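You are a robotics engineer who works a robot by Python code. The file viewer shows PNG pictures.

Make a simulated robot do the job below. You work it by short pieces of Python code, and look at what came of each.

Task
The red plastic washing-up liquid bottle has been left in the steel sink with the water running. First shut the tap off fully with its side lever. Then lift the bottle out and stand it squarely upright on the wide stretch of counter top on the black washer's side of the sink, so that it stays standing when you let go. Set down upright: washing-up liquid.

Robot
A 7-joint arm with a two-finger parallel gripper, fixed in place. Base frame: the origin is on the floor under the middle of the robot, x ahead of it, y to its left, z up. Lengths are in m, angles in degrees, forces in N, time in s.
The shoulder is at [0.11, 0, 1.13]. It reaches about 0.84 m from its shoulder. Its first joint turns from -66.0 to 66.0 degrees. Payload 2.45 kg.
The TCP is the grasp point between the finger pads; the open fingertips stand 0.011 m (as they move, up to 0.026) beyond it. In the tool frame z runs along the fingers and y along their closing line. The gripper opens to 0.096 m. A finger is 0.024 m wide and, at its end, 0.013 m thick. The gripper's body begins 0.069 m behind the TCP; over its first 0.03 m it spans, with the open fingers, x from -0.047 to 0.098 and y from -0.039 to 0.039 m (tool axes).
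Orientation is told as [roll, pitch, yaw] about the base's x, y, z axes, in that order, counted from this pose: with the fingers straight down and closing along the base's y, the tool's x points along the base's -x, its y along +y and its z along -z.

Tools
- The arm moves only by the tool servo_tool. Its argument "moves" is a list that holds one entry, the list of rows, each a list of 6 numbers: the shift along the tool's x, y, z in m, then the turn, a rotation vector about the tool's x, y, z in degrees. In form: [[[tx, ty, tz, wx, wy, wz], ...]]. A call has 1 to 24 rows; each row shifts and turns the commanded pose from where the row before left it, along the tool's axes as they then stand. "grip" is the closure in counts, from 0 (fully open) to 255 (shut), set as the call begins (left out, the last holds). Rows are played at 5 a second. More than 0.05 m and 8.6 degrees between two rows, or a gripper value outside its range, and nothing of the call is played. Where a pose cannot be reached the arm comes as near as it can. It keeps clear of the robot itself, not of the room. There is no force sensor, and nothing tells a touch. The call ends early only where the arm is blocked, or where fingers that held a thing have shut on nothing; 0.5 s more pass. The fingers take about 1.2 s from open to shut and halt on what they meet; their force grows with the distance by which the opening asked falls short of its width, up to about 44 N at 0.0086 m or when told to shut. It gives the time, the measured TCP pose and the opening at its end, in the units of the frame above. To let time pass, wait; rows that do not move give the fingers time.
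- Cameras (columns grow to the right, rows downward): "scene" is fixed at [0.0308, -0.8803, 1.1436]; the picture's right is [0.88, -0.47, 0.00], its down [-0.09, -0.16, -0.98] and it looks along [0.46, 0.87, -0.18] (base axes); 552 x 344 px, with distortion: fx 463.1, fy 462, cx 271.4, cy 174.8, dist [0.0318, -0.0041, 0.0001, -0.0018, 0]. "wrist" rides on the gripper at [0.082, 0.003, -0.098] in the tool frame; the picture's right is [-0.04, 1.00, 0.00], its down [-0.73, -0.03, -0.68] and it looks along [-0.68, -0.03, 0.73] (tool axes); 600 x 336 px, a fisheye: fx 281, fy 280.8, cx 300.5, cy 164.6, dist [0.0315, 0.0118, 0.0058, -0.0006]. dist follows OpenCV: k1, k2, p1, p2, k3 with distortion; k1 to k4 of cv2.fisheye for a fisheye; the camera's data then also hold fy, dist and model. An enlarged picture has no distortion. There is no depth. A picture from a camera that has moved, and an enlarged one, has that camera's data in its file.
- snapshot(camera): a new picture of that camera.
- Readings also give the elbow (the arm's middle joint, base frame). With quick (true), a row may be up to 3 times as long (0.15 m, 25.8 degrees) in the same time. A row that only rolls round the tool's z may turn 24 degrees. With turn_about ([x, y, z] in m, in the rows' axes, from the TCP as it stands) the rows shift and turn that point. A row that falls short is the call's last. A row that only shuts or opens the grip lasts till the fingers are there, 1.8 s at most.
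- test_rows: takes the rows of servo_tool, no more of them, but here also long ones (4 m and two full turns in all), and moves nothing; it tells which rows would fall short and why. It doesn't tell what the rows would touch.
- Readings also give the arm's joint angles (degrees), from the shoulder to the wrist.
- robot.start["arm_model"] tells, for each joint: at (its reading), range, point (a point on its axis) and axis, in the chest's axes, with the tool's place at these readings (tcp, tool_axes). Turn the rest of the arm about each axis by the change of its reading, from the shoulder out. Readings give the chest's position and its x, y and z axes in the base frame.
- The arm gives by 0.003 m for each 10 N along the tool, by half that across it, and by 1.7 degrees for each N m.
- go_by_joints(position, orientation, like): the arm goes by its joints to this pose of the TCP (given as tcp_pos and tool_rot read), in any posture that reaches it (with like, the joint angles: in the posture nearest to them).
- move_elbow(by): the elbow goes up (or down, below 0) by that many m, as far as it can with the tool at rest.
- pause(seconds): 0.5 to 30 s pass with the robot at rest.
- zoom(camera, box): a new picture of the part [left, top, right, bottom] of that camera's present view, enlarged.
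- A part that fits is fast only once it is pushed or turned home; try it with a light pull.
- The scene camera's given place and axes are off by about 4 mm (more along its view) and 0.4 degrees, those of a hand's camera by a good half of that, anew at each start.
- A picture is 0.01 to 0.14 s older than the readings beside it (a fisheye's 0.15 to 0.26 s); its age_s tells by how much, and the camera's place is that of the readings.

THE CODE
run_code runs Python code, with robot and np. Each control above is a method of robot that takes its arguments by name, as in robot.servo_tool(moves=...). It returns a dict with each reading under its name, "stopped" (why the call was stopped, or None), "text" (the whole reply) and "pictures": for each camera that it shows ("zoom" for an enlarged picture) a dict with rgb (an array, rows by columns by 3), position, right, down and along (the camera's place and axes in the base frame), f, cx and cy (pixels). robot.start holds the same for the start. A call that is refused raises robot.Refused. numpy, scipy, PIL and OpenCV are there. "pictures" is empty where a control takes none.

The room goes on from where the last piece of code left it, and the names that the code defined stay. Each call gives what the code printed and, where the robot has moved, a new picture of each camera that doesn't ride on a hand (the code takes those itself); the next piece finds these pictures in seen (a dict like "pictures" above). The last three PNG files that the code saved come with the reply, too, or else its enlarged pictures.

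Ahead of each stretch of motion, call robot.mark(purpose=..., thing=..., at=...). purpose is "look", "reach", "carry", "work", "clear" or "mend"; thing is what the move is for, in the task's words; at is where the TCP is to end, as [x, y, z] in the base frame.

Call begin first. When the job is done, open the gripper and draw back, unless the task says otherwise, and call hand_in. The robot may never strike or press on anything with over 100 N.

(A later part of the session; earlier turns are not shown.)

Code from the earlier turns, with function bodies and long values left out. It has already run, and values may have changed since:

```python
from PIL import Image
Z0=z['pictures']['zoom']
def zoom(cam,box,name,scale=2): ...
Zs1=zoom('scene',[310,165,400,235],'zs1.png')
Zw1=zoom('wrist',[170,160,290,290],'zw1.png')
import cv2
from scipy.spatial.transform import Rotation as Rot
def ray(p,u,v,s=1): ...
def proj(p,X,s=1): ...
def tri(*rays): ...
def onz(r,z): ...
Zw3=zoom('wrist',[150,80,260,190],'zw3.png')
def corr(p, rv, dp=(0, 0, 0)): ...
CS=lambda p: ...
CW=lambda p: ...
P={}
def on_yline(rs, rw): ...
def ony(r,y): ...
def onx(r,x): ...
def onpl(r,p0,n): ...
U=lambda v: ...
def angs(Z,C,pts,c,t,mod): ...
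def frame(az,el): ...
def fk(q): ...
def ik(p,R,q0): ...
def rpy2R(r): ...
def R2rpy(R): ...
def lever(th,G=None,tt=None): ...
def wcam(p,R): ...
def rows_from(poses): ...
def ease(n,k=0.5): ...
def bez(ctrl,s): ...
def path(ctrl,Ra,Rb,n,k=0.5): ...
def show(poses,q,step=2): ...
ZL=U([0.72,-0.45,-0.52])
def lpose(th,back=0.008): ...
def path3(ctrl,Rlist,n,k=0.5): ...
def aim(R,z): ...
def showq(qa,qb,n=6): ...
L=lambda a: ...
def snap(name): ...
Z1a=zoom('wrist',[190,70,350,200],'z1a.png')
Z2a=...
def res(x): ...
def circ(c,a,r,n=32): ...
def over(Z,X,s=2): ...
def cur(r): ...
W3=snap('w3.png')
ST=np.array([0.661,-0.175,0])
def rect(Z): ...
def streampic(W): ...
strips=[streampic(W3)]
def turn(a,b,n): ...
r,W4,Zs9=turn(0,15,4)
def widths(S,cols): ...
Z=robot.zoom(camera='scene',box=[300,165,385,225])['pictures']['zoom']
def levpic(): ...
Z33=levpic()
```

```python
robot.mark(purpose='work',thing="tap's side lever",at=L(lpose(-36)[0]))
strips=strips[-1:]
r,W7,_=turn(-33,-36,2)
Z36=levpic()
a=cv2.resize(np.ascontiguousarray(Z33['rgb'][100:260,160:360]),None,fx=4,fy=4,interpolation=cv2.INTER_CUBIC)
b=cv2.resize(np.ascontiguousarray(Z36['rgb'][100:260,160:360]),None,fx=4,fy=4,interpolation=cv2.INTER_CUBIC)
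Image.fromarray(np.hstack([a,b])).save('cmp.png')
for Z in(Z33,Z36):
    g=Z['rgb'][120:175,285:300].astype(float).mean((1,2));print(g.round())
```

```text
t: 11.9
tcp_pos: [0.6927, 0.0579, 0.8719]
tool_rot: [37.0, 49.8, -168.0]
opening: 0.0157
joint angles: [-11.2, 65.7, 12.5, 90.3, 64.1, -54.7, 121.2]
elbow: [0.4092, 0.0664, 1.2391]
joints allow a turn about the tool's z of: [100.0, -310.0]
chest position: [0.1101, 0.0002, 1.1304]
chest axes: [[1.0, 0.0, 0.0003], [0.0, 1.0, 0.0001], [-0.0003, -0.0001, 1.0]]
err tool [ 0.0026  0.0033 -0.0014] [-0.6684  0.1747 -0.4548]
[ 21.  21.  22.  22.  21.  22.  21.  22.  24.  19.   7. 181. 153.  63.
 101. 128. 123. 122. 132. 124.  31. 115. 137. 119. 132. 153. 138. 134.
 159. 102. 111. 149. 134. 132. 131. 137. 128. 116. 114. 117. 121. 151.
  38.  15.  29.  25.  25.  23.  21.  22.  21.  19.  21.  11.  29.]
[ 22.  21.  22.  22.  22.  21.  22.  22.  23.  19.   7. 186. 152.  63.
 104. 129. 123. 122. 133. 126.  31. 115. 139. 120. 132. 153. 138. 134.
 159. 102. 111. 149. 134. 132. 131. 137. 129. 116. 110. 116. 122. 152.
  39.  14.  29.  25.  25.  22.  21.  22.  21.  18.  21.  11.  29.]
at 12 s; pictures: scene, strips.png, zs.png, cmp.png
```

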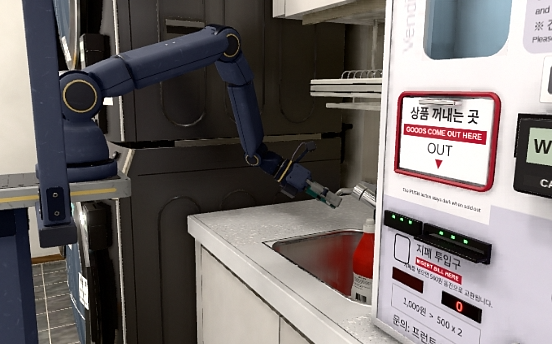

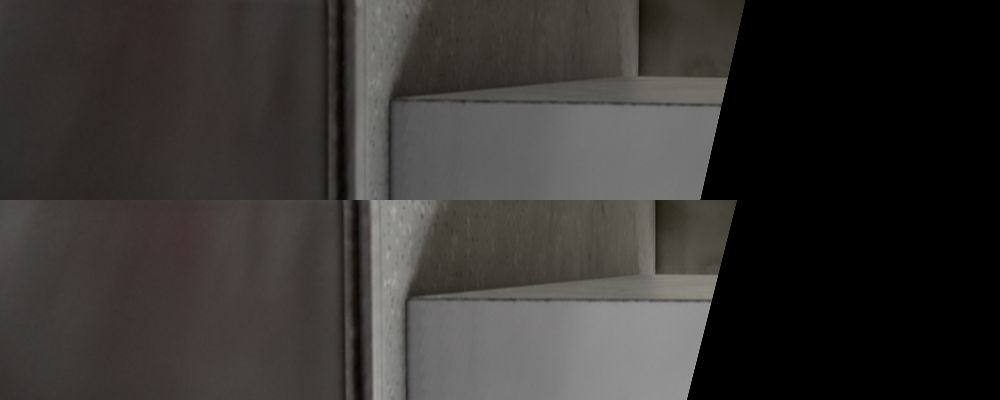

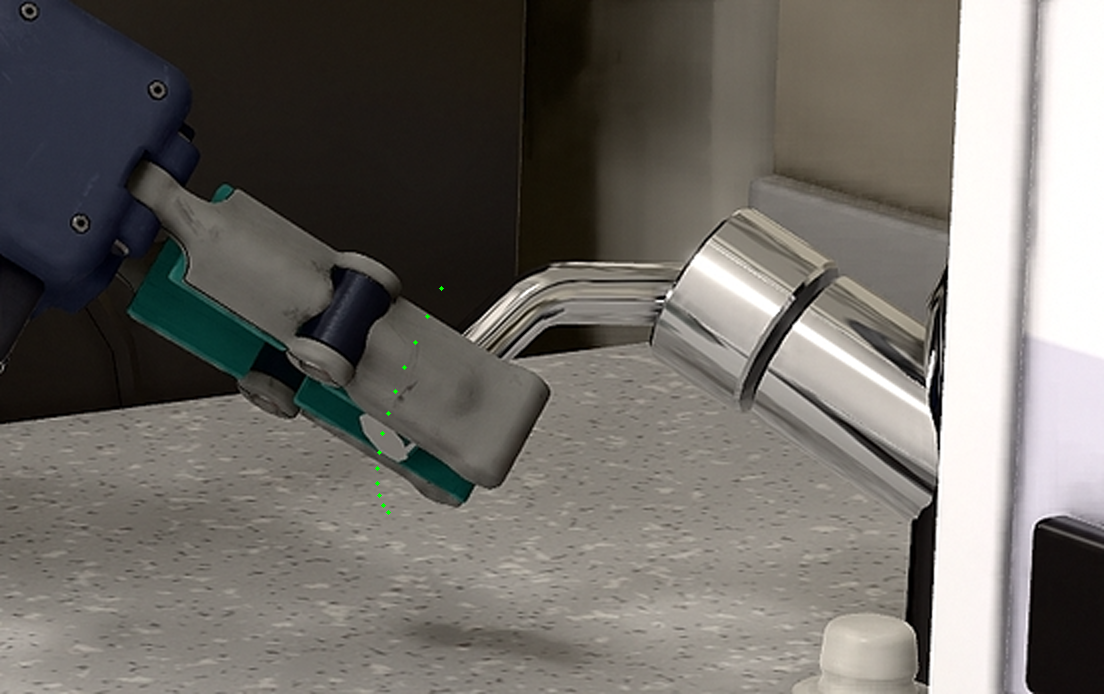

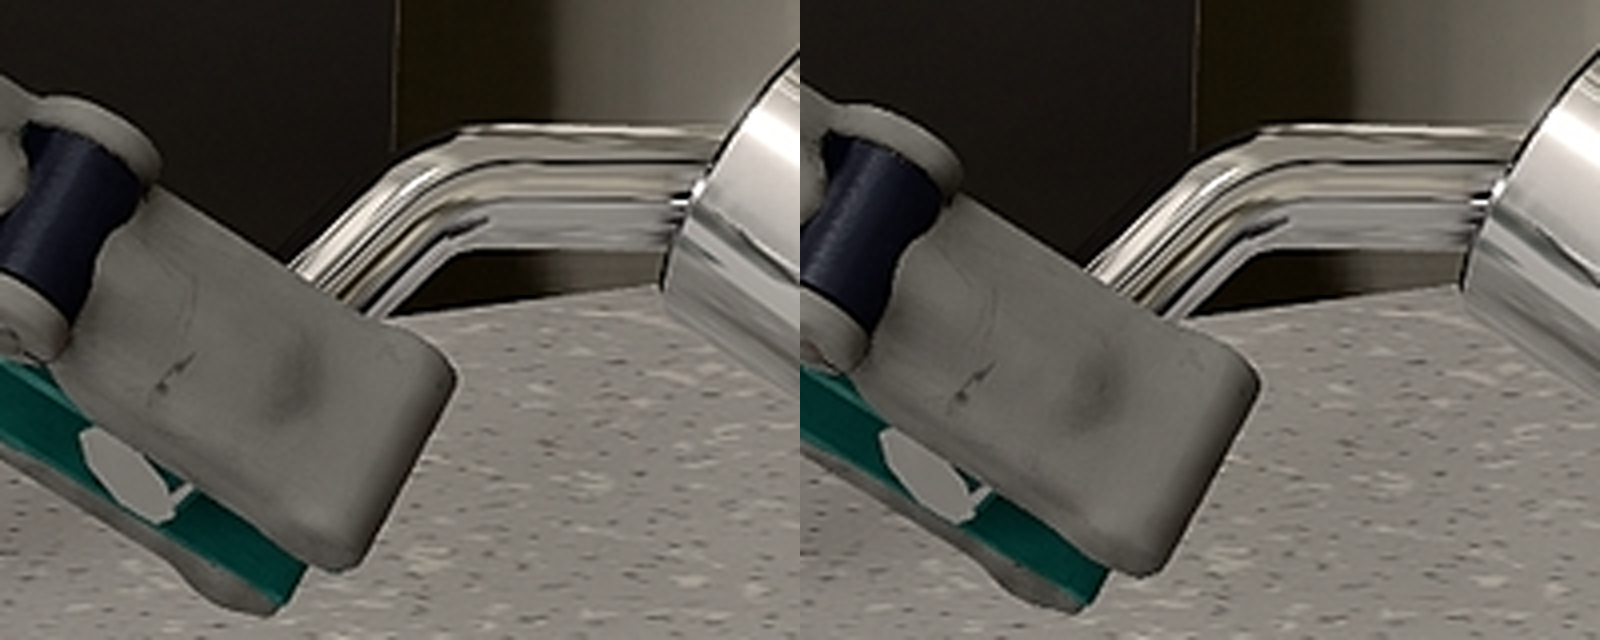

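```python
def Rgr(pitch,head):
    p_,h=np.radians([pitch,head]);z=np.array([np.cos(p_)*np.cos(h),np.cos(p_)*np.sin(h),-np.sin(p_)]);y=np.array([np.sin(h),-np.cos(h),0]);return np.stack([np.cross(y,z),y,z],1)
Rb=Rgr(28,-8);COL=np.array([P['captop'][0],P['captop'][1],0.823])
pb=COL-0.007*Rb[:,2];pb0=COL-0.062*Rb[:,2]
pc,Rc=lpose(-36)
poses=path3([pc,pc-0.085*ZL,[0.60,0.02,0.91],pb0-0.05*Rb[:,2],pb0],[Rc,Rc,Rb,Rb],14,0.4)
def handpts(op):
    pts=[[x,s*(op/2+d),z] for x in(-.012,.012) for s in(-1,1) for d in(0,.015) for z in np.linspace(-.03,.025,6)]
    pts+=[[x,y,z] for x in(-.047,0,.04) for y in(-.039,.039) for z in(-.069,-.1,-.15)]
    pts+=[[.085+a,b,-.1+c] for a in(-.022,.022) for b in(-.02,.02) for c in(-.03,.018)]
    return np.array(pts)
def seg(X,a,b):
    s=np.clip((X-a)@(b-a)/((b-a)@(b-a)),0,1);return np.linalg.norm(X-a-s[:,None]*(b-a),axis=1).min()
tipc=lever(-31,P['tip'])[0];bendc=lever(-31,P['bend'])[0]
for p_,R_ in poses:
    print(p_.round(3),[round(seg(handpts(o)@R_.T+p_,tipc,bendc)-.007,3) for o in(.04,.065)],round(seg(handpts(.065)@R_.T+p_,COL,P['captop'])-.015,3))
show(poses,np.array(r['joint angles']))
rows=rows_from(poses);print(np.linalg.norm(np.array(rows)[:,3:],axis=1).max(),np.linalg.norm(np.array(rows)[:,:3],axis=1).max())
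print(robot.test_rows(moves=[rows])['text'])
```

```text
[0.693 0.06  0.868] [np.float64(0.007), np.float64(0.019)] 0.068
[0.681 0.066 0.876] [np.float64(0.008), np.float64(0.02)] 0.08
[0.669 0.069 0.884] [np.float64(0.012), np.float64(0.024)] 0.09
[0.656 0.068 0.891] [np.float64(0.017), np.float64(0.027)] 0.098
[0.644 0.062 0.896] [np.float64(0.022), np.float64(0.027)] 0.101
[0.634 0.05  0.898] [np.float64(0.028), np.float64(0.028)] 0.101
[0.626 0.035 0.898] [np.float64(0.029), np.float64(0.029)] 0.096
[0.622 0.017 0.896] [np.float64(0.032), np.float64(0.027)] 0.088
[ 0.621 -0.002  0.891] [np.float64(0.038), np.float64(0.029)] 0.079
[ 0.624 -0.02   0.884] [np.float64(0.047), np.float64(0.036)] 0.068
[ 0.629 -0.036  0.877] [np.float64(0.056), np.float64(0.044)] 0.058
[ 0.636 -0.048  0.87 ] [np.float64(0.065), np.float64(0.052)] 0.049
[ 0.645 -0.057  0.863] [np.float64(0.072), np.float64(0.059)] 0.041
[ 0.654 -0.062  0.857] [np.float64(0.075), np.float64(0.063)] 0.034
[ 0.662 -0.064  0.852] [np.float64(0.076), np.float64(0.064)] 0.028
0 [0.693 0.06  0.868] [-11.  66.  13.  90.  64. -54. 122.] 0.0 wr [0.54 0.16 0.98] el [0.41 0.07 1.24] cam [0.67 0.11 0.98]
2 [0.669 0.069 0.884] [-12.  62.  14.  97.  63. -57. 125.] 0.0 wr [0.51 0.16 1.  ] el [0.4  0.07 1.26] cam [0.65 0.12 1.  ]
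4 [0.644 0.062 0.896] [-10.  58.  15. 106.  57. -58. 134.] 0.0 wr [0.48 0.15 1.01] el [0.39 0.06 1.28] cam [0.62 0.1  1.01]
6 [0.626 0.035 0.898] [ -4.  55.  15. 115.  45. -58. 145.] 0.0 wr [0.46 0.11 1.01] el [0.39 0.03 1.29] cam [0.6  0.07 1.02]
8 [ 0.621 -0.002  0.891] [  4.  56.  15. 120.  28. -60. 155.] 0.0 wr [0.44 0.05 1.  ] el [ 0.39 -0.01  1.29] cam [0.58 0.02 1.01]
10 [ 0.629 -0.036  0.877] [ 12.  59.  14. 119.  13. -60. 162.] 0.0 wr [0.44 0.   0.98] el [ 0.4  -0.05  1.27] cam [ 0.59 -0.03  0.99]
12 [ 0.645 -0.057  0.863] [ 16.  63.  13. 114.   5. -58. 166.] 0.0 wr [ 0.46 -0.03  0.97] el [ 0.4  -0.08  1.25] cam [ 0.6  -0.05  0.98]
14 [ 0.662 -0.064  0.852] [ 17.  65.  13. 109.   3. -56. 166.] 0.0 wr [ 0.47 -0.04  0.95] el [ 0.4  -0.08  1.24] cam [ 0.61 -0.06  0.97]
3.215975901638572 0.01952411562320511
every row is in reach
at 12 s; pictures: scene
```

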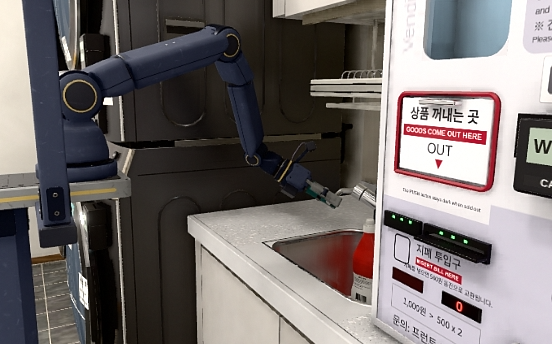

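```python
Rb=Rgr(28,-13);pb=COL-0.007*Rb[:,2];pb0=COL-0.062*Rb[:,2]
poses=path3([pc,pc-0.085*ZL,[0.60,0.02,0.91],pb0-0.05*Rb[:,2],pb0],[Rc,Rc,Rb,Rb],11,0.4)
for p_,R_ in poses:print(round(seg(handpts(.065)@R_.T+p_,tipc,bendc)-.007,3),end=' ')
print()
base=np.array([0.802,-0.019,0.8]);nsp=U(np.cross(ST-base,[0,0,1]))
spout=np.array([onpl(ray(CW(W4),*uv,2),base,nsp) for uv in[(720,50),(870,60),(980,95),(1050,170),(1080,280),(1050,380),(990,435),(940,450),(890,515)]]);print(spout)
carry=path3([pb,pb+[0,0,0.06],[0.585,-0.09,0.90],[0.585,-0.075,1.06]],[Rb,Rb],10)+path3([[0.585,-0.075,1.06],[0.59,0.155,1.06]],[Rb,Rgr(28,-5)],6)
for p_,R_ in carry:print(round(min(seg(handpts(.03)@R_.T+p_,a,b) for a,b in zip(spout[:-1],spout[1:]))-.02,3),end=' ')
print()
show(poses+carry,np.array(r['joint angles']))
print(robot.test_rows(moves=[rows_from(poses+carry[::2])])['text'])
```

```text
0.019 0.021 0.027 0.027 0.028 0.028 0.026 0.032 0.042 0.052 0.058 0.059 
[[ 0.8066 -0.0139  0.9041]
 [ 0.806  -0.0145  0.9583]
 [ 0.8012 -0.0199  0.9954]
 [ 0.7875 -0.0351  1.0224]
 [ 0.7631 -0.062   1.043 ]
 [ 0.7336 -0.0947  1.0459]
 [ 0.7101 -0.1207  1.0312]
 [ 0.6992 -0.1327  1.0124]
 [ 0.6632 -0.1726  1.0009]]
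0.053 0.046 0.039 0.039 0.05 0.07 0.072 0.058 0.056 0.066 0.081 0.081 0.094 0.112 0.14 0.17 0.197 0.216 
0 [0.693 0.06  0.868] [-11.  66.  13.  90.  64. -54. 122.] 0.0 wr [0.54 0.16 0.98] el [0.41 0.07 1.24] cam [0.67 0.11 0.98]
2 [0.662 0.069 0.888] [-12.  61.  14.  99.  63. -57. 127.] 0.0 wr [0.5  0.16 1.  ] el [0.4  0.07 1.26] cam [0.64 0.12 1.  ]
4 [0.633 0.05  0.899] [ -8.  56.  15. 111.  53. -59. 139.] 0.0 wr [0.47 0.13 1.01] el [0.39 0.05 1.29] cam [0.61 0.09 1.01]
6 [0.622 0.008 0.893] [  1.  56.  15. 118.  36. -60. 153.] 0.0 wr [0.45 0.07 1.  ] el [0.39 0.   1.29] cam [0.59 0.03 1.01]
8 [ 0.631 -0.033  0.876] [  9.  60.  14. 117.  20. -61. 162.] 0.0 wr [0.45 0.02 0.98] el [ 0.4  -0.04  1.27] cam [ 0.59 -0.02  0.99]
10 [ 0.652 -0.055  0.858] [ 13.  64.  13. 112.  12. -59. 166.] 0.0 wr [ 0.47 -0.01  0.96] el [ 0.4  -0.06  1.25] cam [ 0.61 -0.05  0.97]
12 [ 0.71  -0.07   0.826] [ 13.  72.  12.  95.  11. -50. 164.] 0.0 wr [ 0.52 -0.03  0.93] el [ 0.42 -0.07  1.21] cam [ 0.66 -0.06  0.94]
14 [ 0.702 -0.072  0.851] [ 14.  67.  12. 100.  11. -50. 164.] 0.0 wr [ 0.52 -0.03  0.95] el [ 0.41 -0.07  1.23] cam [ 0.66 -0.07  0.97]
16 [ 0.67  -0.076  0.885] [ 16.  60.  13. 110.  10. -53. 166.] 0.0 wr [ 0.48 -0.03  0.99] el [ 0.39 -0.07  1.27] cam [ 0.62 -0.07  1.  ]
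18 [ 0.625 -0.08   0.931] [ 18.  49.  13. 123.   9. -55. 167.] 0.0 wr [ 0.44 -0.04  1.03] el [ 0.36 -0.08  1.32] cam [ 0.58 -0.07  1.05]
20 [ 0.593 -0.08   0.997] [ 20.  35.  15. 133.  11. -50. 168.] 0.0 wr [ 0.41 -0.04  1.1 ] el [ 0.31 -0.06  1.38] cam [ 0.55 -0.07  1.11]
22 [ 0.585 -0.075  1.06 ] [ 20.  22.  15. 135.  14. -39. 167.] 0.0 wr [ 0.4  -0.03  1.16] el [ 0.25 -0.04  1.42] cam [ 0.54 -0.07  1.18]
24 [ 0.586 -0.047  1.06 ] [ 16.  22.  16. 135.  20. -40. 165.] 0.0 wr [ 0.4  -0.01  1.16] el [ 0.25 -0.03  1.42] cam [ 0.54 -0.04  1.18]
26 [0.587 0.04  1.06 ] [  3.  23.  19. 133.  36. -43. 157.] 0.0 wr [0.4  0.07 1.16] el [0.26 0.   1.42] cam [0.54 0.04 1.18]
28 [0.589 0.127 1.06 ] [ -8.  26.  22. 127.  50. -47. 148.] 0.0 wr [0.4  0.15 1.16] el [0.27 0.03 1.41] cam [0.54 0.13 1.18]
29 [0.59  0.155 1.06 ] [-11.  28.  23. 125.  54. -48. 146.] 0.0 wr [0.4  0.17 1.16] el [0.28 0.04 1.4 ] cam [0.54 0.15 1.18]
every row is in reach
at 12 s; pictures: scene
```

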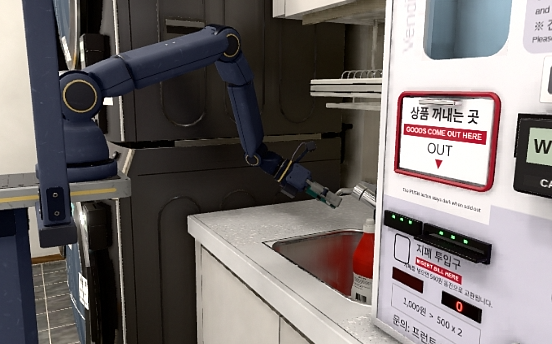

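```python
robot.mark(purpose='clear',thing="tap's side lever",at=L(pc))
r=robot.servo_tool(moves=[[[0]*6]],grip=95);print(r['text'])
p,R=cur(r)
poses=path3([p,p-0.085*ZL,[0.60,0.02,0.91],pb0-0.05*Rb[:,2],pb0],[R,R,Rb,Rb],11,0.4)
robot.mark(purpose='reach',thing='washing-up liquid bottle',at=L(pb))
r=robot.servo_tool(moves=[rows_from(poses)]);print(r['text']);print(pb0,R2rpy(Rb))
W8=snap('w8.png')
Z8=zoom('wrist',[210,70,390,260],'z8.png')
Zl=levpic()
```

```text
t: 13.1
tcp_pos: [0.6939, 0.0609, 0.867]
tool_rot: [36.2, 50.2, -168.5]
opening: 0.0601
joint angles: [-11.4, 66.5, 12.6, 89.7, 64.0, -54.8, 122.0]
elbow: [0.4112, 0.0659, 1.2339]
joints allow a turn about the tool's z of: [100.0, -310.0]
chest position: [0.1104, 0.0004, 1.1304]
chest axes: [[1.0, 0.0, 0.0], [0.0, 1.0, 0.0], [0.0, 0.0, 1.0]]
t: 15.7
tcp_pos: [0.6623, -0.0587, 0.8515]
tool_rot: [0.1, 61.7, 167.2]
opening: 0.0601
joint angles: [23.6, 68.3, 24.6, 108.8, 11.4, -58.9, 153.3]
elbow: [0.3986, -0.1113, 1.2268]
joints allow a turn about the tool's z of: [90.0, -360.0]
chest position: [0.1104, 0.0004, 1.1304]
chest axes: [[1.0, 0.0, 0.0], [0.0, 1.0, 0.0], [0.0, 0.0, 1.0]]
[ 0.6625 -0.0594  0.8521] [  0.  62. 167.]
z8.png {'position': array([ 0.6152, -0.0512,  0.9705]), 'right': array([-0.2425, -0.9694, -0.0362]), 'down': array([-0.9152,  0.241 , -0.3227]), 'along': array([ 0.3216, -0.0452, -0.9458]), 'f': 828.5, 'cx': 301.5, 'cy': 298.5, 'age_s': 0.166} (600, 600, 3)
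at 16 s; pictures: scene, w8.png, z8.png, zs.png
```

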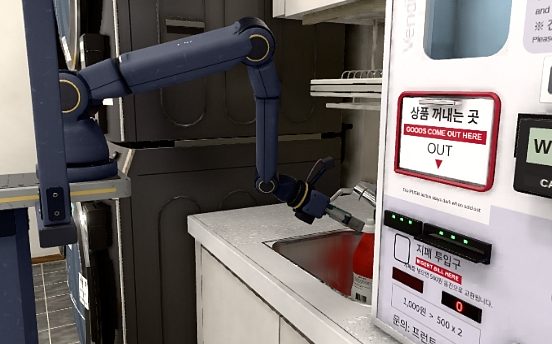

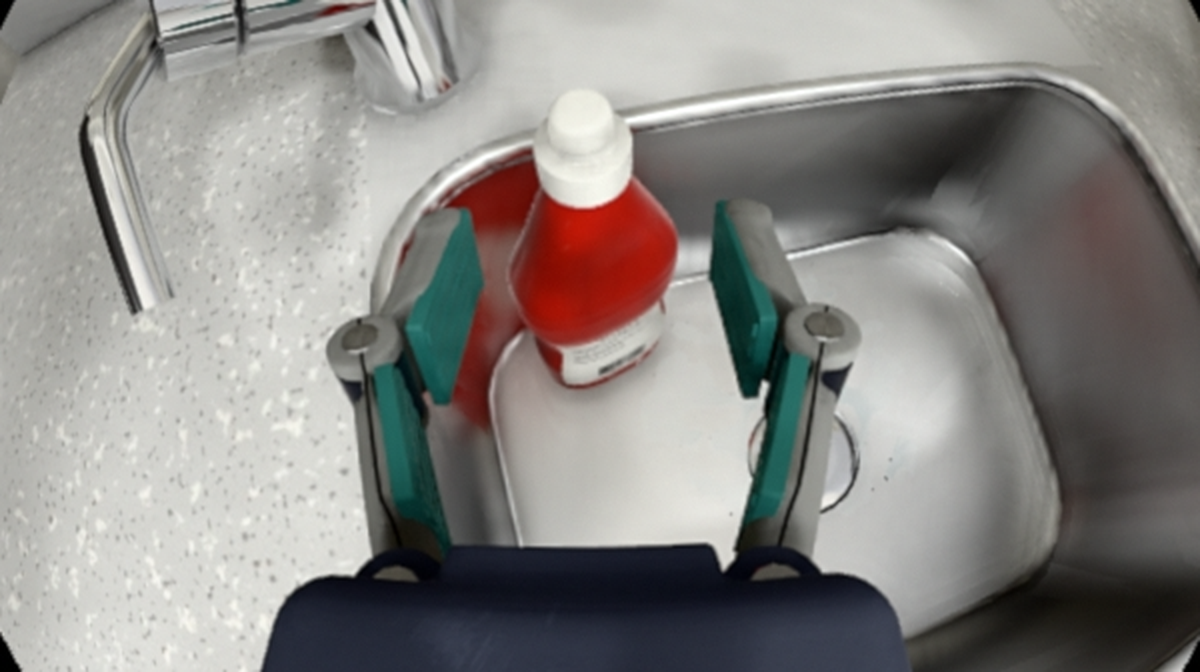

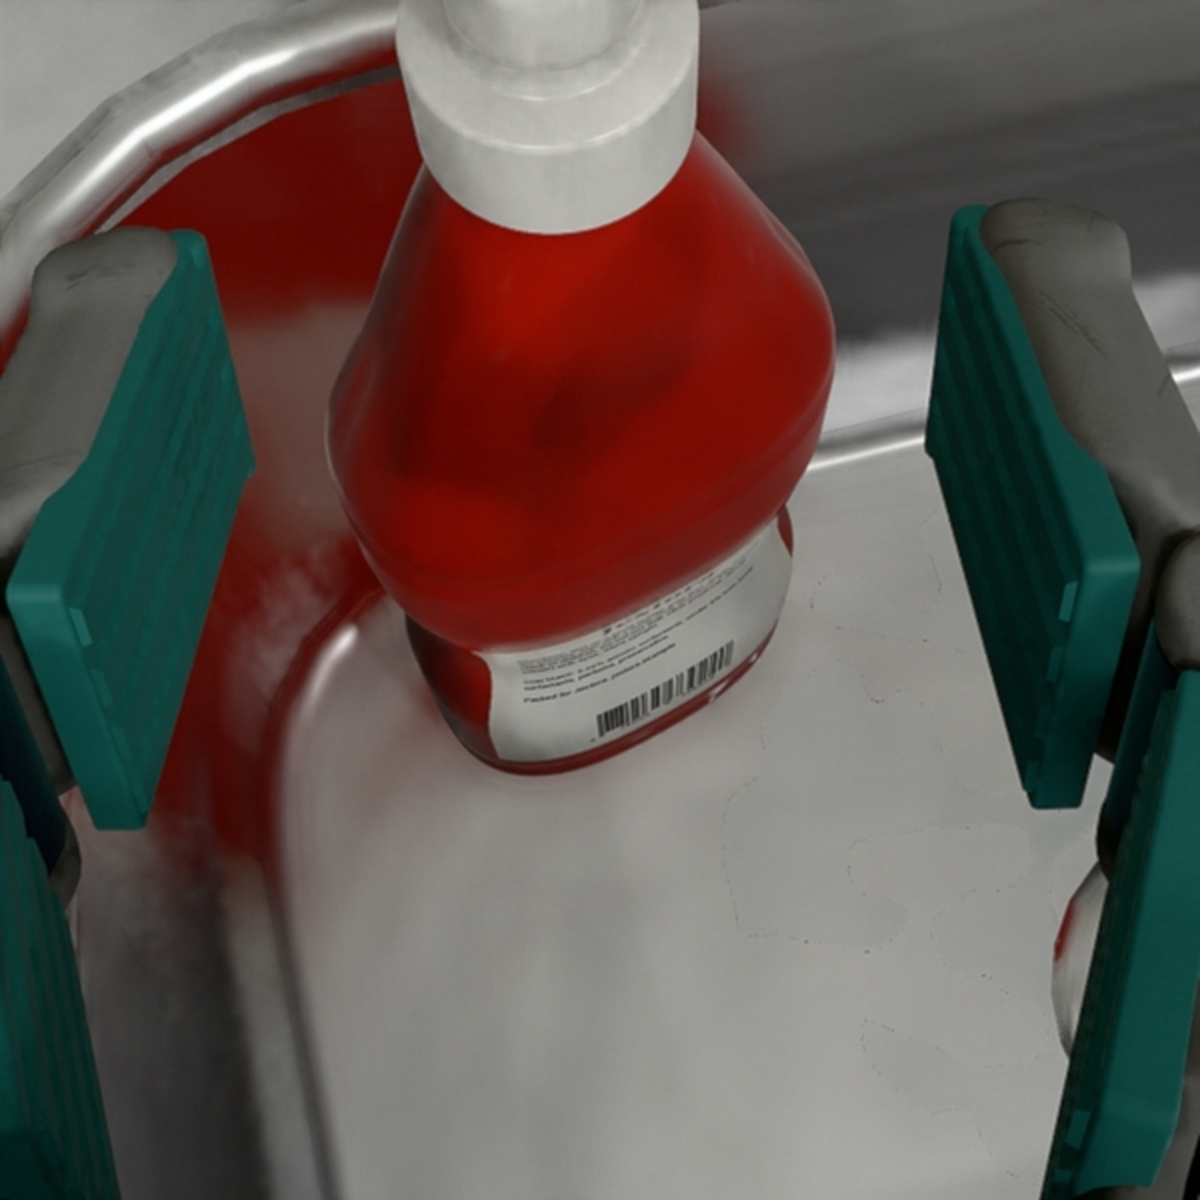

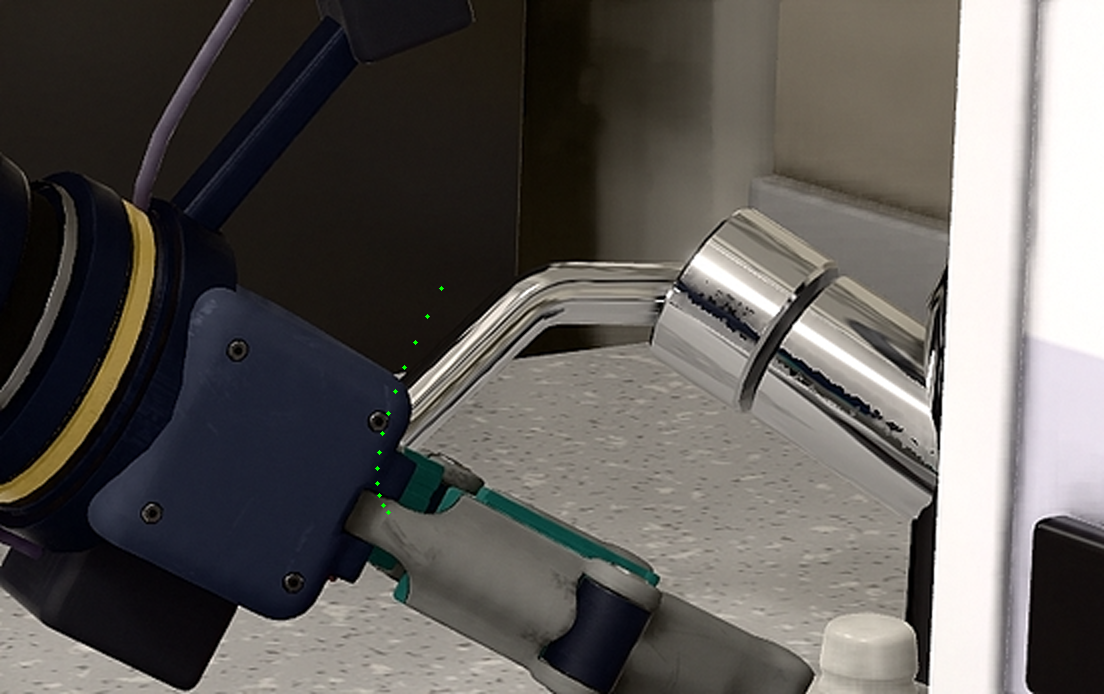

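```python
ct,e=tri(ray(CS(Zs1),701,533,2),ray(CW(Z2a),756,697,2),ray(CW(W8),581,113,2));print(ct,e,P['captop'])
print('collar centre',onz(ray(CW(Z8),548,22,2),0.829))
bc,e=tri(ray(CW(Z8),599,738,2),ray(CW(Zw3),759,644,2));print('barcode low corner',bc,e)
lc,e=tri(ray(CW(Z8),500,761,2),ray(CW(Zw3),783,622,2));print('label low corner',lc,e)
if np.linalg.norm(ct-P['captop'])<0.004:
    COL=np.array([ct[0],ct[1],0.8235]);pb=COL-0.006*Rb[:,2]
    p,R=cur(r)
    r=robot.servo_tool(moves=[rows_from(path([p,pb],R,Rb,5,0.6))]);print(r['text']);print(pb)
    Zb0=robot.zoom(camera='scene',box=[320,205,410,315])['pictures']['zoom']
    W9a=snap('w9a.png')
    r=robot.servo_tool(moves=[[[0]*6]],grip=255);print(r['text'])
    W9=snap('w9.png')
    Zb1=zoom('scene',[320,205,410,315],'zb1.png')
```

```text
[ 0.7176 -0.0693  0.8458] [0.0018, 0.0031, 0.0038] [ 0.7159 -0.0717  0.8446]
collar centre [ 0.7249 -0.0685  0.829 ]
barcode low corner [ 0.6913 -0.0632  0.6518] [0.0048, 0.0048]
label low corner [ 0.6845 -0.048   0.6594] [0.0114, 0.0114]
t: 17.2
tcp_pos: [0.7119, -0.0683, 0.827]
tool_rot: [0.2, 61.7, 167.3]
opening: 0.0601
joint angles: [22.2, 74.5, 23.9, 94.4, 11.3, -50.9, 151.2]
elbow: [0.4104, -0.1105, 1.1917]
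joints allow a turn about the tool's z of: [90.0, -360.0]
chest position: [0.1104, 0.0004, 1.1304]
chest axes: [[1.0, 0.0, 0.0], [0.0, 1.0, 0.0], [0.0, 0.0, 1.0]]
[ 0.7124 -0.0681  0.8263]
t: 18.5
tcp_pos: [0.7113, -0.0703, 0.8287]
tool_rot: [-0.3, 62.1, 166.8]
opening: 0.0297
joint angles: [22.3, 74.7, 24.1, 94.5, 10.7, -51.5, 151.6]
elbow: [0.4086, -0.108, 1.1928]
joints allow a turn about the tool's z of: [90.0, -360.0]
chest position: [0.1104, 0.0004, 1.1304]
chest axes: [[1.0, 0.0, 0.0], [0.0, 1.0, 0.0], [0.0, 0.0, 1.0]]
zb1.png {'position': array([ 0.0308, -0.8803,  1.1436]), 'right': array([ 0.8818, -0.4715,  0.    ]), 'down': array([-0.0851, -0.1592, -0.9836]), 'along': array([ 0.4638,  0.8674, -0.1806]), 'f': 1460.7, 'cx': -18.9, 'cy': -95.3, 'age_s': 0.099} (347, 552, 3)
at 19 s; pictures: scene, w9a.png, w9.png, zb1.png
```

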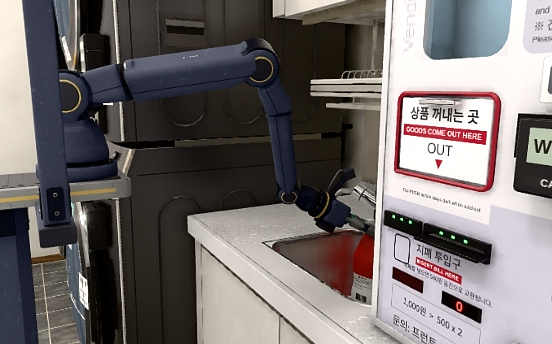

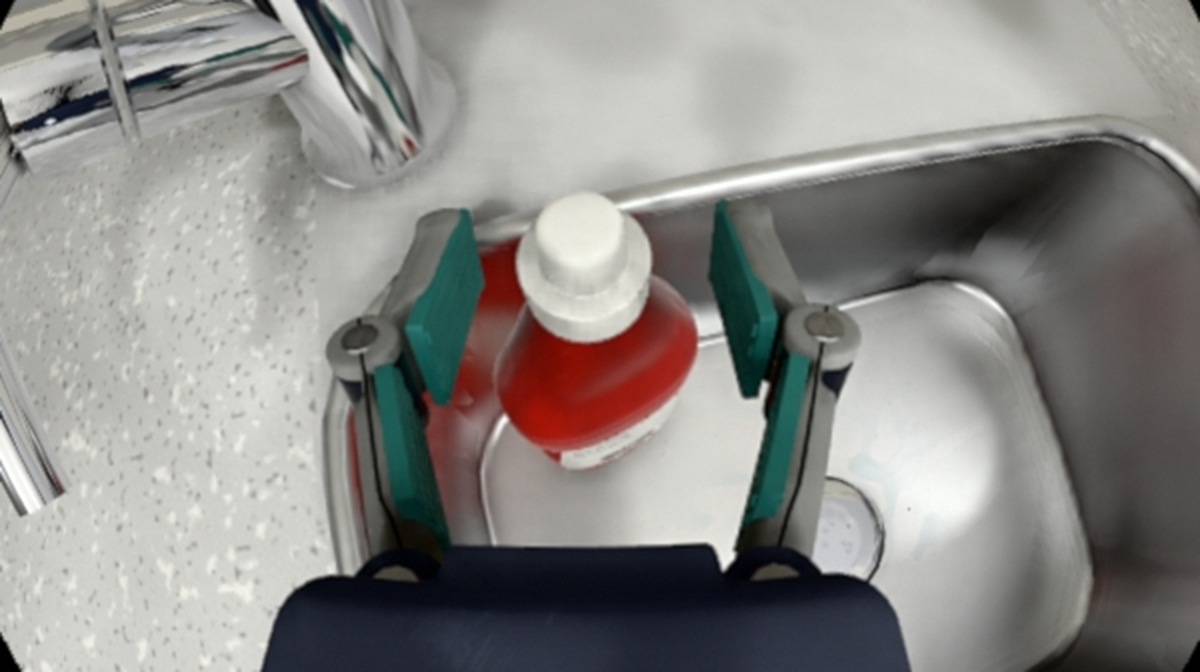

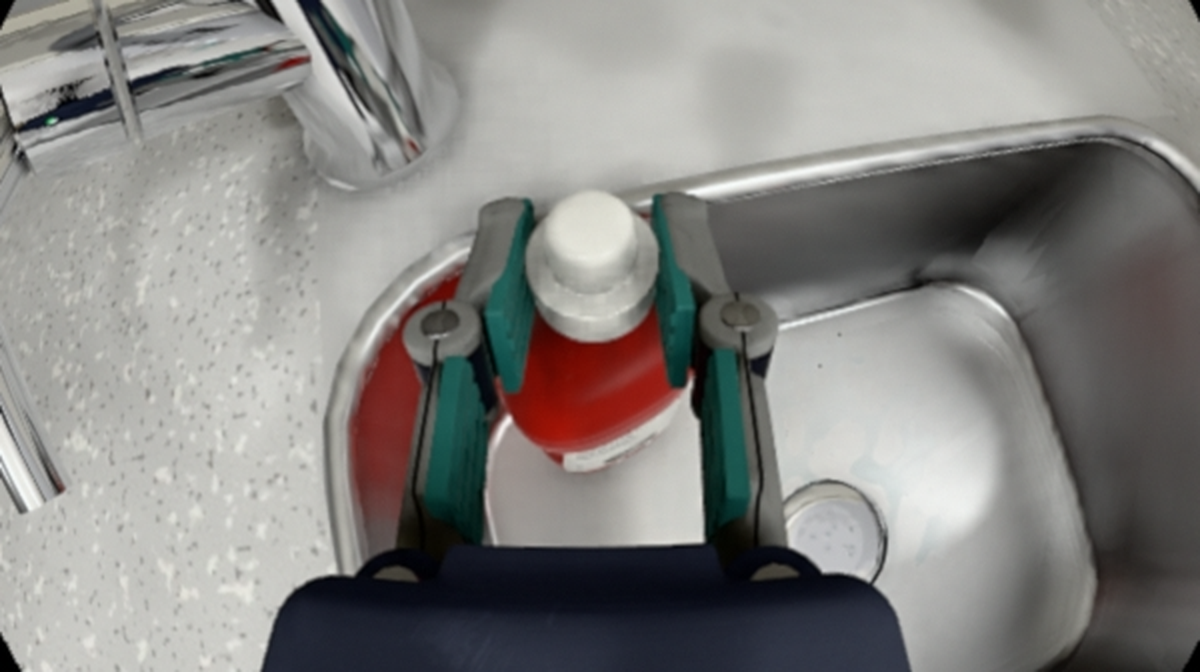

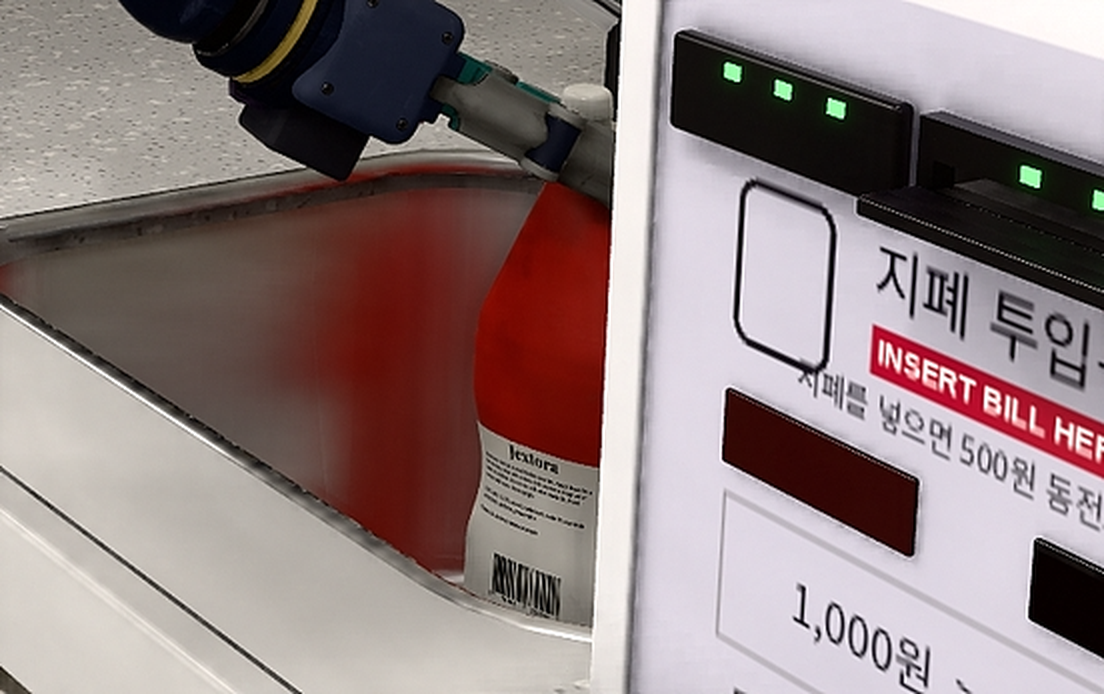

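```python
p_grip,R_grip=cur(r)
ptop=np.array([0.59,-0.072,1.068])
robot.mark(purpose='carry',thing='washing-up liquid bottle',at=[0.595,0.155,1.03])
poses=path([pb,pb+[0,0,0.07],[0.595,-0.10,0.91],ptop],Rb,Rb,14,0.8)
r=robot.servo_tool(moves=[rows_from(poses)]);print(r['text'])
W10=snap('w10.png')
Zb2=zoom('scene',[270,90,390,240],'zb2.png')
```

```text
t: 22.3
tcp_pos: [0.5883, -0.0723, 1.0696]
tool_rot: [-0.5, 61.9, 166.8]
opening: 0.0297
joint angles: [36.2, 23.1, 34.1, 133.7, 21.6, -39.1, 155.7]
elbow: [0.2375, -0.0746, 1.4172]
joints allow a turn about the tool's z of: [50.0, -360.0]
chest position: [0.1105, 0.0004, 1.1304]
chest axes: [[1.0, 0.0, -0.0001], [0.0, 1.0, 0.0], [0.0001, 0.0, 1.0]]
zb2.png {'position': array([ 0.0308, -0.8803,  1.1436]), 'right': array([ 0.8818, -0.4715,  0.    ]), 'down': array([-0.0851, -0.1592, -0.9836]), 'along': array([ 0.4638,  0.8674, -0.1806]), 'f': 1068.5, 'cx': 140.8, 'cy': 195.7, 'age_s': 0.059} (347, 552, 3)
at 22 s; pictures: scene, w10.png, zb2.png
```

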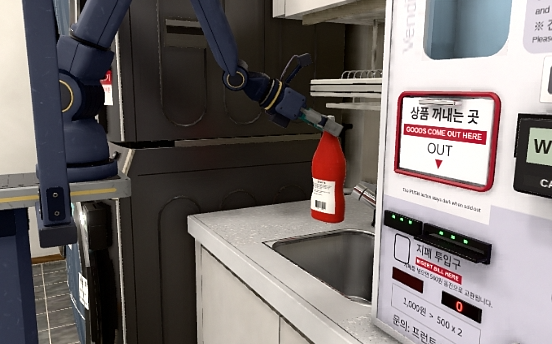

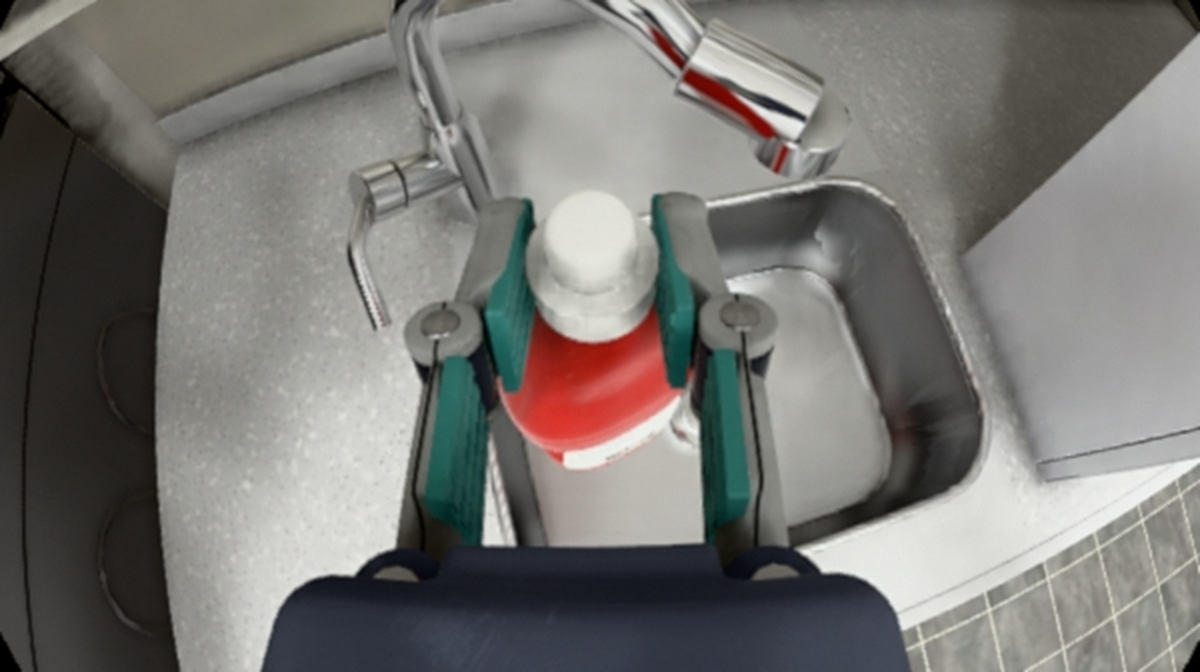

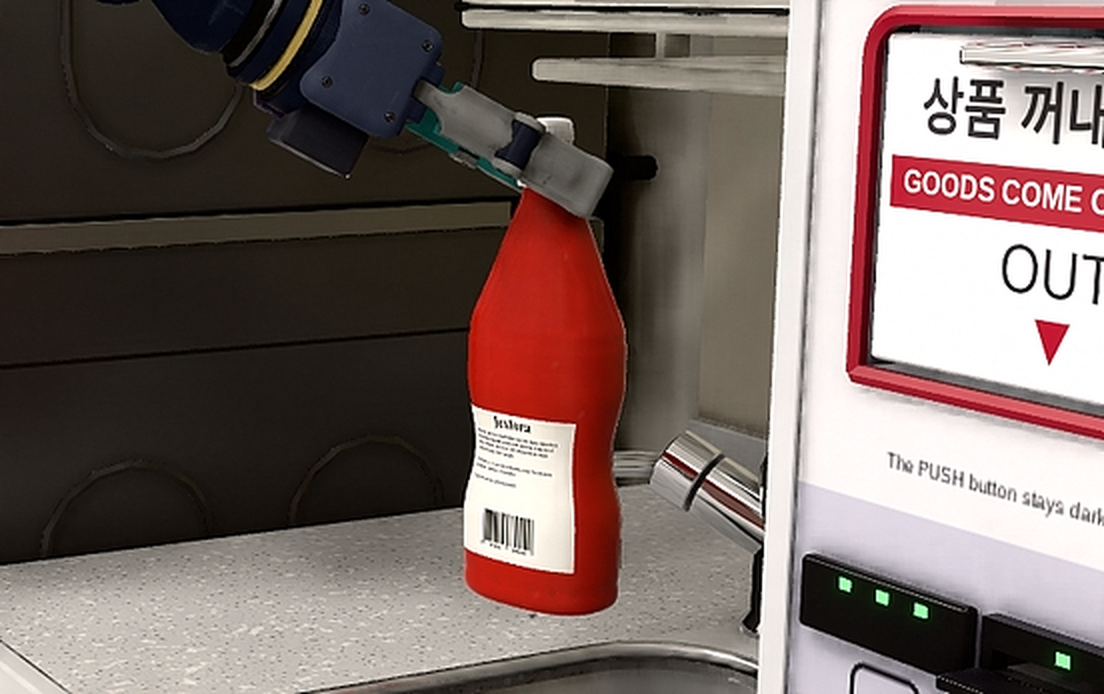

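```python
p,R=cur(r)
c=onpl(ray(CW(W10),591,228,2),p+[0,0,0.017],np.array([0,0,1.]))
ct2,e=tri(ray(CW(W10),591,228,2),ray(CS(Zb2),556,120,2));print('cap top',ct2,e,c)
o=CS(Zb2)['position'];n=ct2-o;n[2]=0;n=U(n);sd=np.array([n[1],-n[0],0])
Zb3=robot.zoom(camera='scene',box=[300,185,360,230])['pictures']['zoom']
for uv in[(469,350),(626,350),(464,520),(621,525),(541,592)]:
    X=onpl(ray(CS(Zb2),*uv,2),ct2,n);print(uv,round((X-ct2)@sd,4),X[2].round(4))
# counter height by plane sweep of the speckle pattern
def ortho(Z,z,xr,yr,st=0.0004):
    xx,yy=np.meshgrid(np.arange(*xr,st),np.arange(*yr,st));X=np.stack([xx.ravel(),yy.ravel(),np.full(xx.size,z)],1)
    uv=proj(Z,X).reshape(xx.shape+(2,)).astype(np.float32);g=cv2.remap(cv2.cvtColor(np.ascontiguousarray(Z['rgb']),cv2.COLOR_RGB2GRAY).astype(np.float32),uv[...,0],uv[...,1],cv2.INTER_LINEAR)
    return cv2.GaussianBlur(g,(0,0),1.5)-cv2.GaussianBlur(g,(0,0),12)
Z10=zoom('wrist',[80,80,220,260],'z10.png',1)
xr,yr=(0.68,0.80),(0.08,0.16)
mid=np.array([0.74,0.12,0.802]);rays=[]
a=ortho(CW(Z10),0.802,xr,yr);rays.append((CW(Z10)['position'],U(mid-CW(Z10)['position'])))
for Z in(CW(Z1a),CW(Zw1),CS(Z0),CS(Zb2)):
    b=ortho(Z,0.802,(xr[0]-.02,xr[1]+.02),(yr[0]-.02,yr[1]+.02));m=cv2.matchTemplate(b,a,cv2.TM_CCOEFF_NORMED);_,mx,_,loc=cv2.minMaxLoc(m)
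    sh=np.r_[np.array(loc)*.0004-.02,0];print(round(mx,2),sh)
    if mx>0.2:rays.append((Z['position'],U(mid+sh-Z['position'])))
print(tri(*rays[:3]),tri(*rays))
def foot(c,head,a=0.04,b=0.026):
    ph=np.linspace(0,2*np.pi,40);h=np.radians(head);f=lambda v:np.sign(v)*abs(v)**0.75
    return c+np.outer(b*f(np.cos(ph)),[np.cos(h),np.sin(h),0])+np.outer(a*f(np.sin(ph)),[-np.sin(h),np.cos(h),0])
Xb=onpl(ray(CS(Zb2),541,592,2),ct2,n)
Image.fromarray(over(CS(Zb3),foot(Xb,12))).save('zb3.png')
```

```text
cap top [ 0.5969 -0.076   1.0855] [0.0002, 0.0002] [ 0.596  -0.0758  1.0866]
(469, 350) -0.0378 0.9791
(626, 350) 0.0343 0.9804
(464, 520) -0.0391 0.8978
(621, 525) 0.0342 0.8974
(541, 592) -0.0024 0.8638
z10.png {'position': array([ 0.5397, -0.0665,  1.187 ]), 'right': array([-0.2416, -0.9696, -0.0378]), 'down': array([-0.9128,  0.2403, -0.3303]), 'along': array([ 0.3293, -0.0453, -0.9431]), 'f': 733.9, 'cx': 776.6, 'cy': 280.4, 'age_s': 0.188} (600, 600, 3)
0.06 [-0.0076 -0.0064  0.    ]
0.05 [-0.0108 -0.0064  0.    ]
0.13 [-0.0096 -0.0076  0.    ]
0.05 [ 0.0164 -0.02    0.    ]
(array([-0.1585, -0.7178,  2.5215]), [0.0]) (array([-0.1585, -0.7178,  2.5215]), [0.0])
at 22 s; pictures: z10.png, zb3.png
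```

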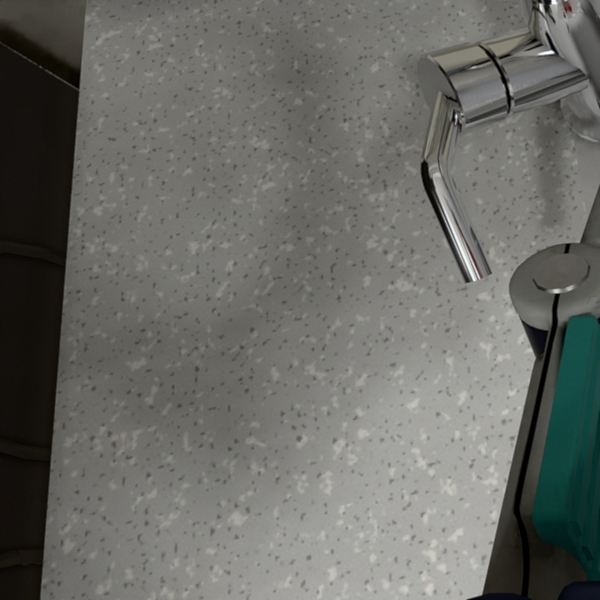

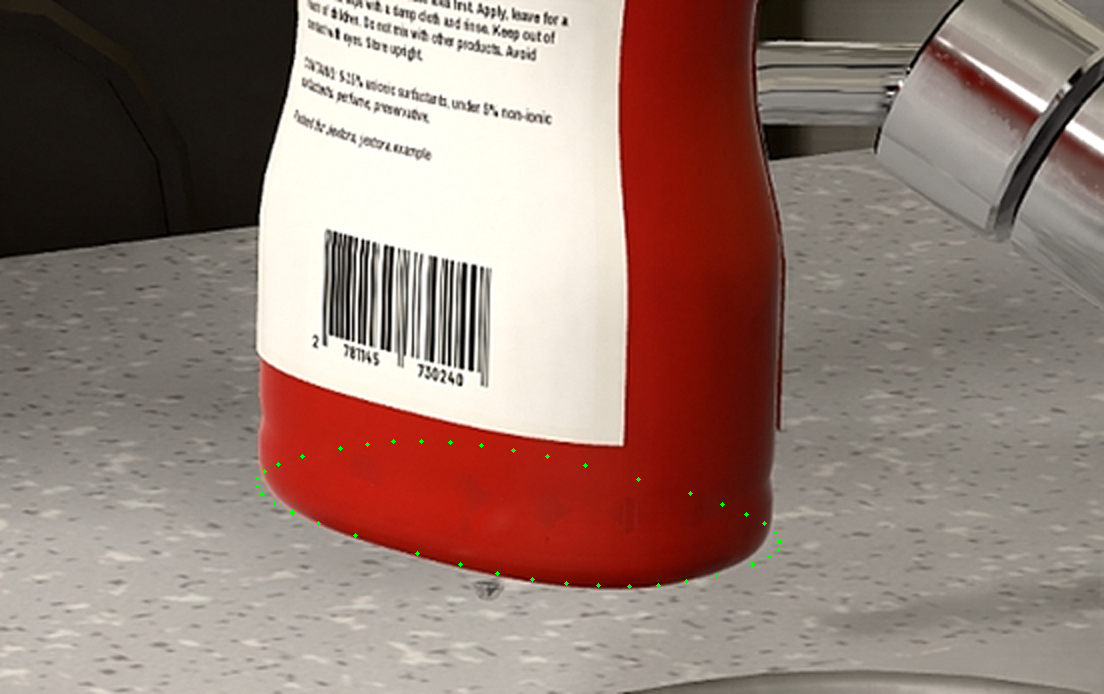

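```python
Zc=robot.zoom(camera='scene',box=[240,190,330,245])['pictures']['zoom']
xr,yr=(0.50,0.90),(0.0,0.30)
ims=[ortho(Z,0.80,xr,yr,0.0006) for Z in(CW(Z10),CW(Z1a),CS(Zc),CS(Zb3),CW(Zw3),CW(W7))]
f=lambda a:np.clip(128+a*8,0,255).astype(np.uint8)
Image.fromarray(np.vstack([np.hstack([f(a) for a in ims[:3]]),np.hstack([f(a) for a in ims[3:]])])).save('orth.png')
```

```text
at 22 s; pictures: none, as the robot has not moved
```

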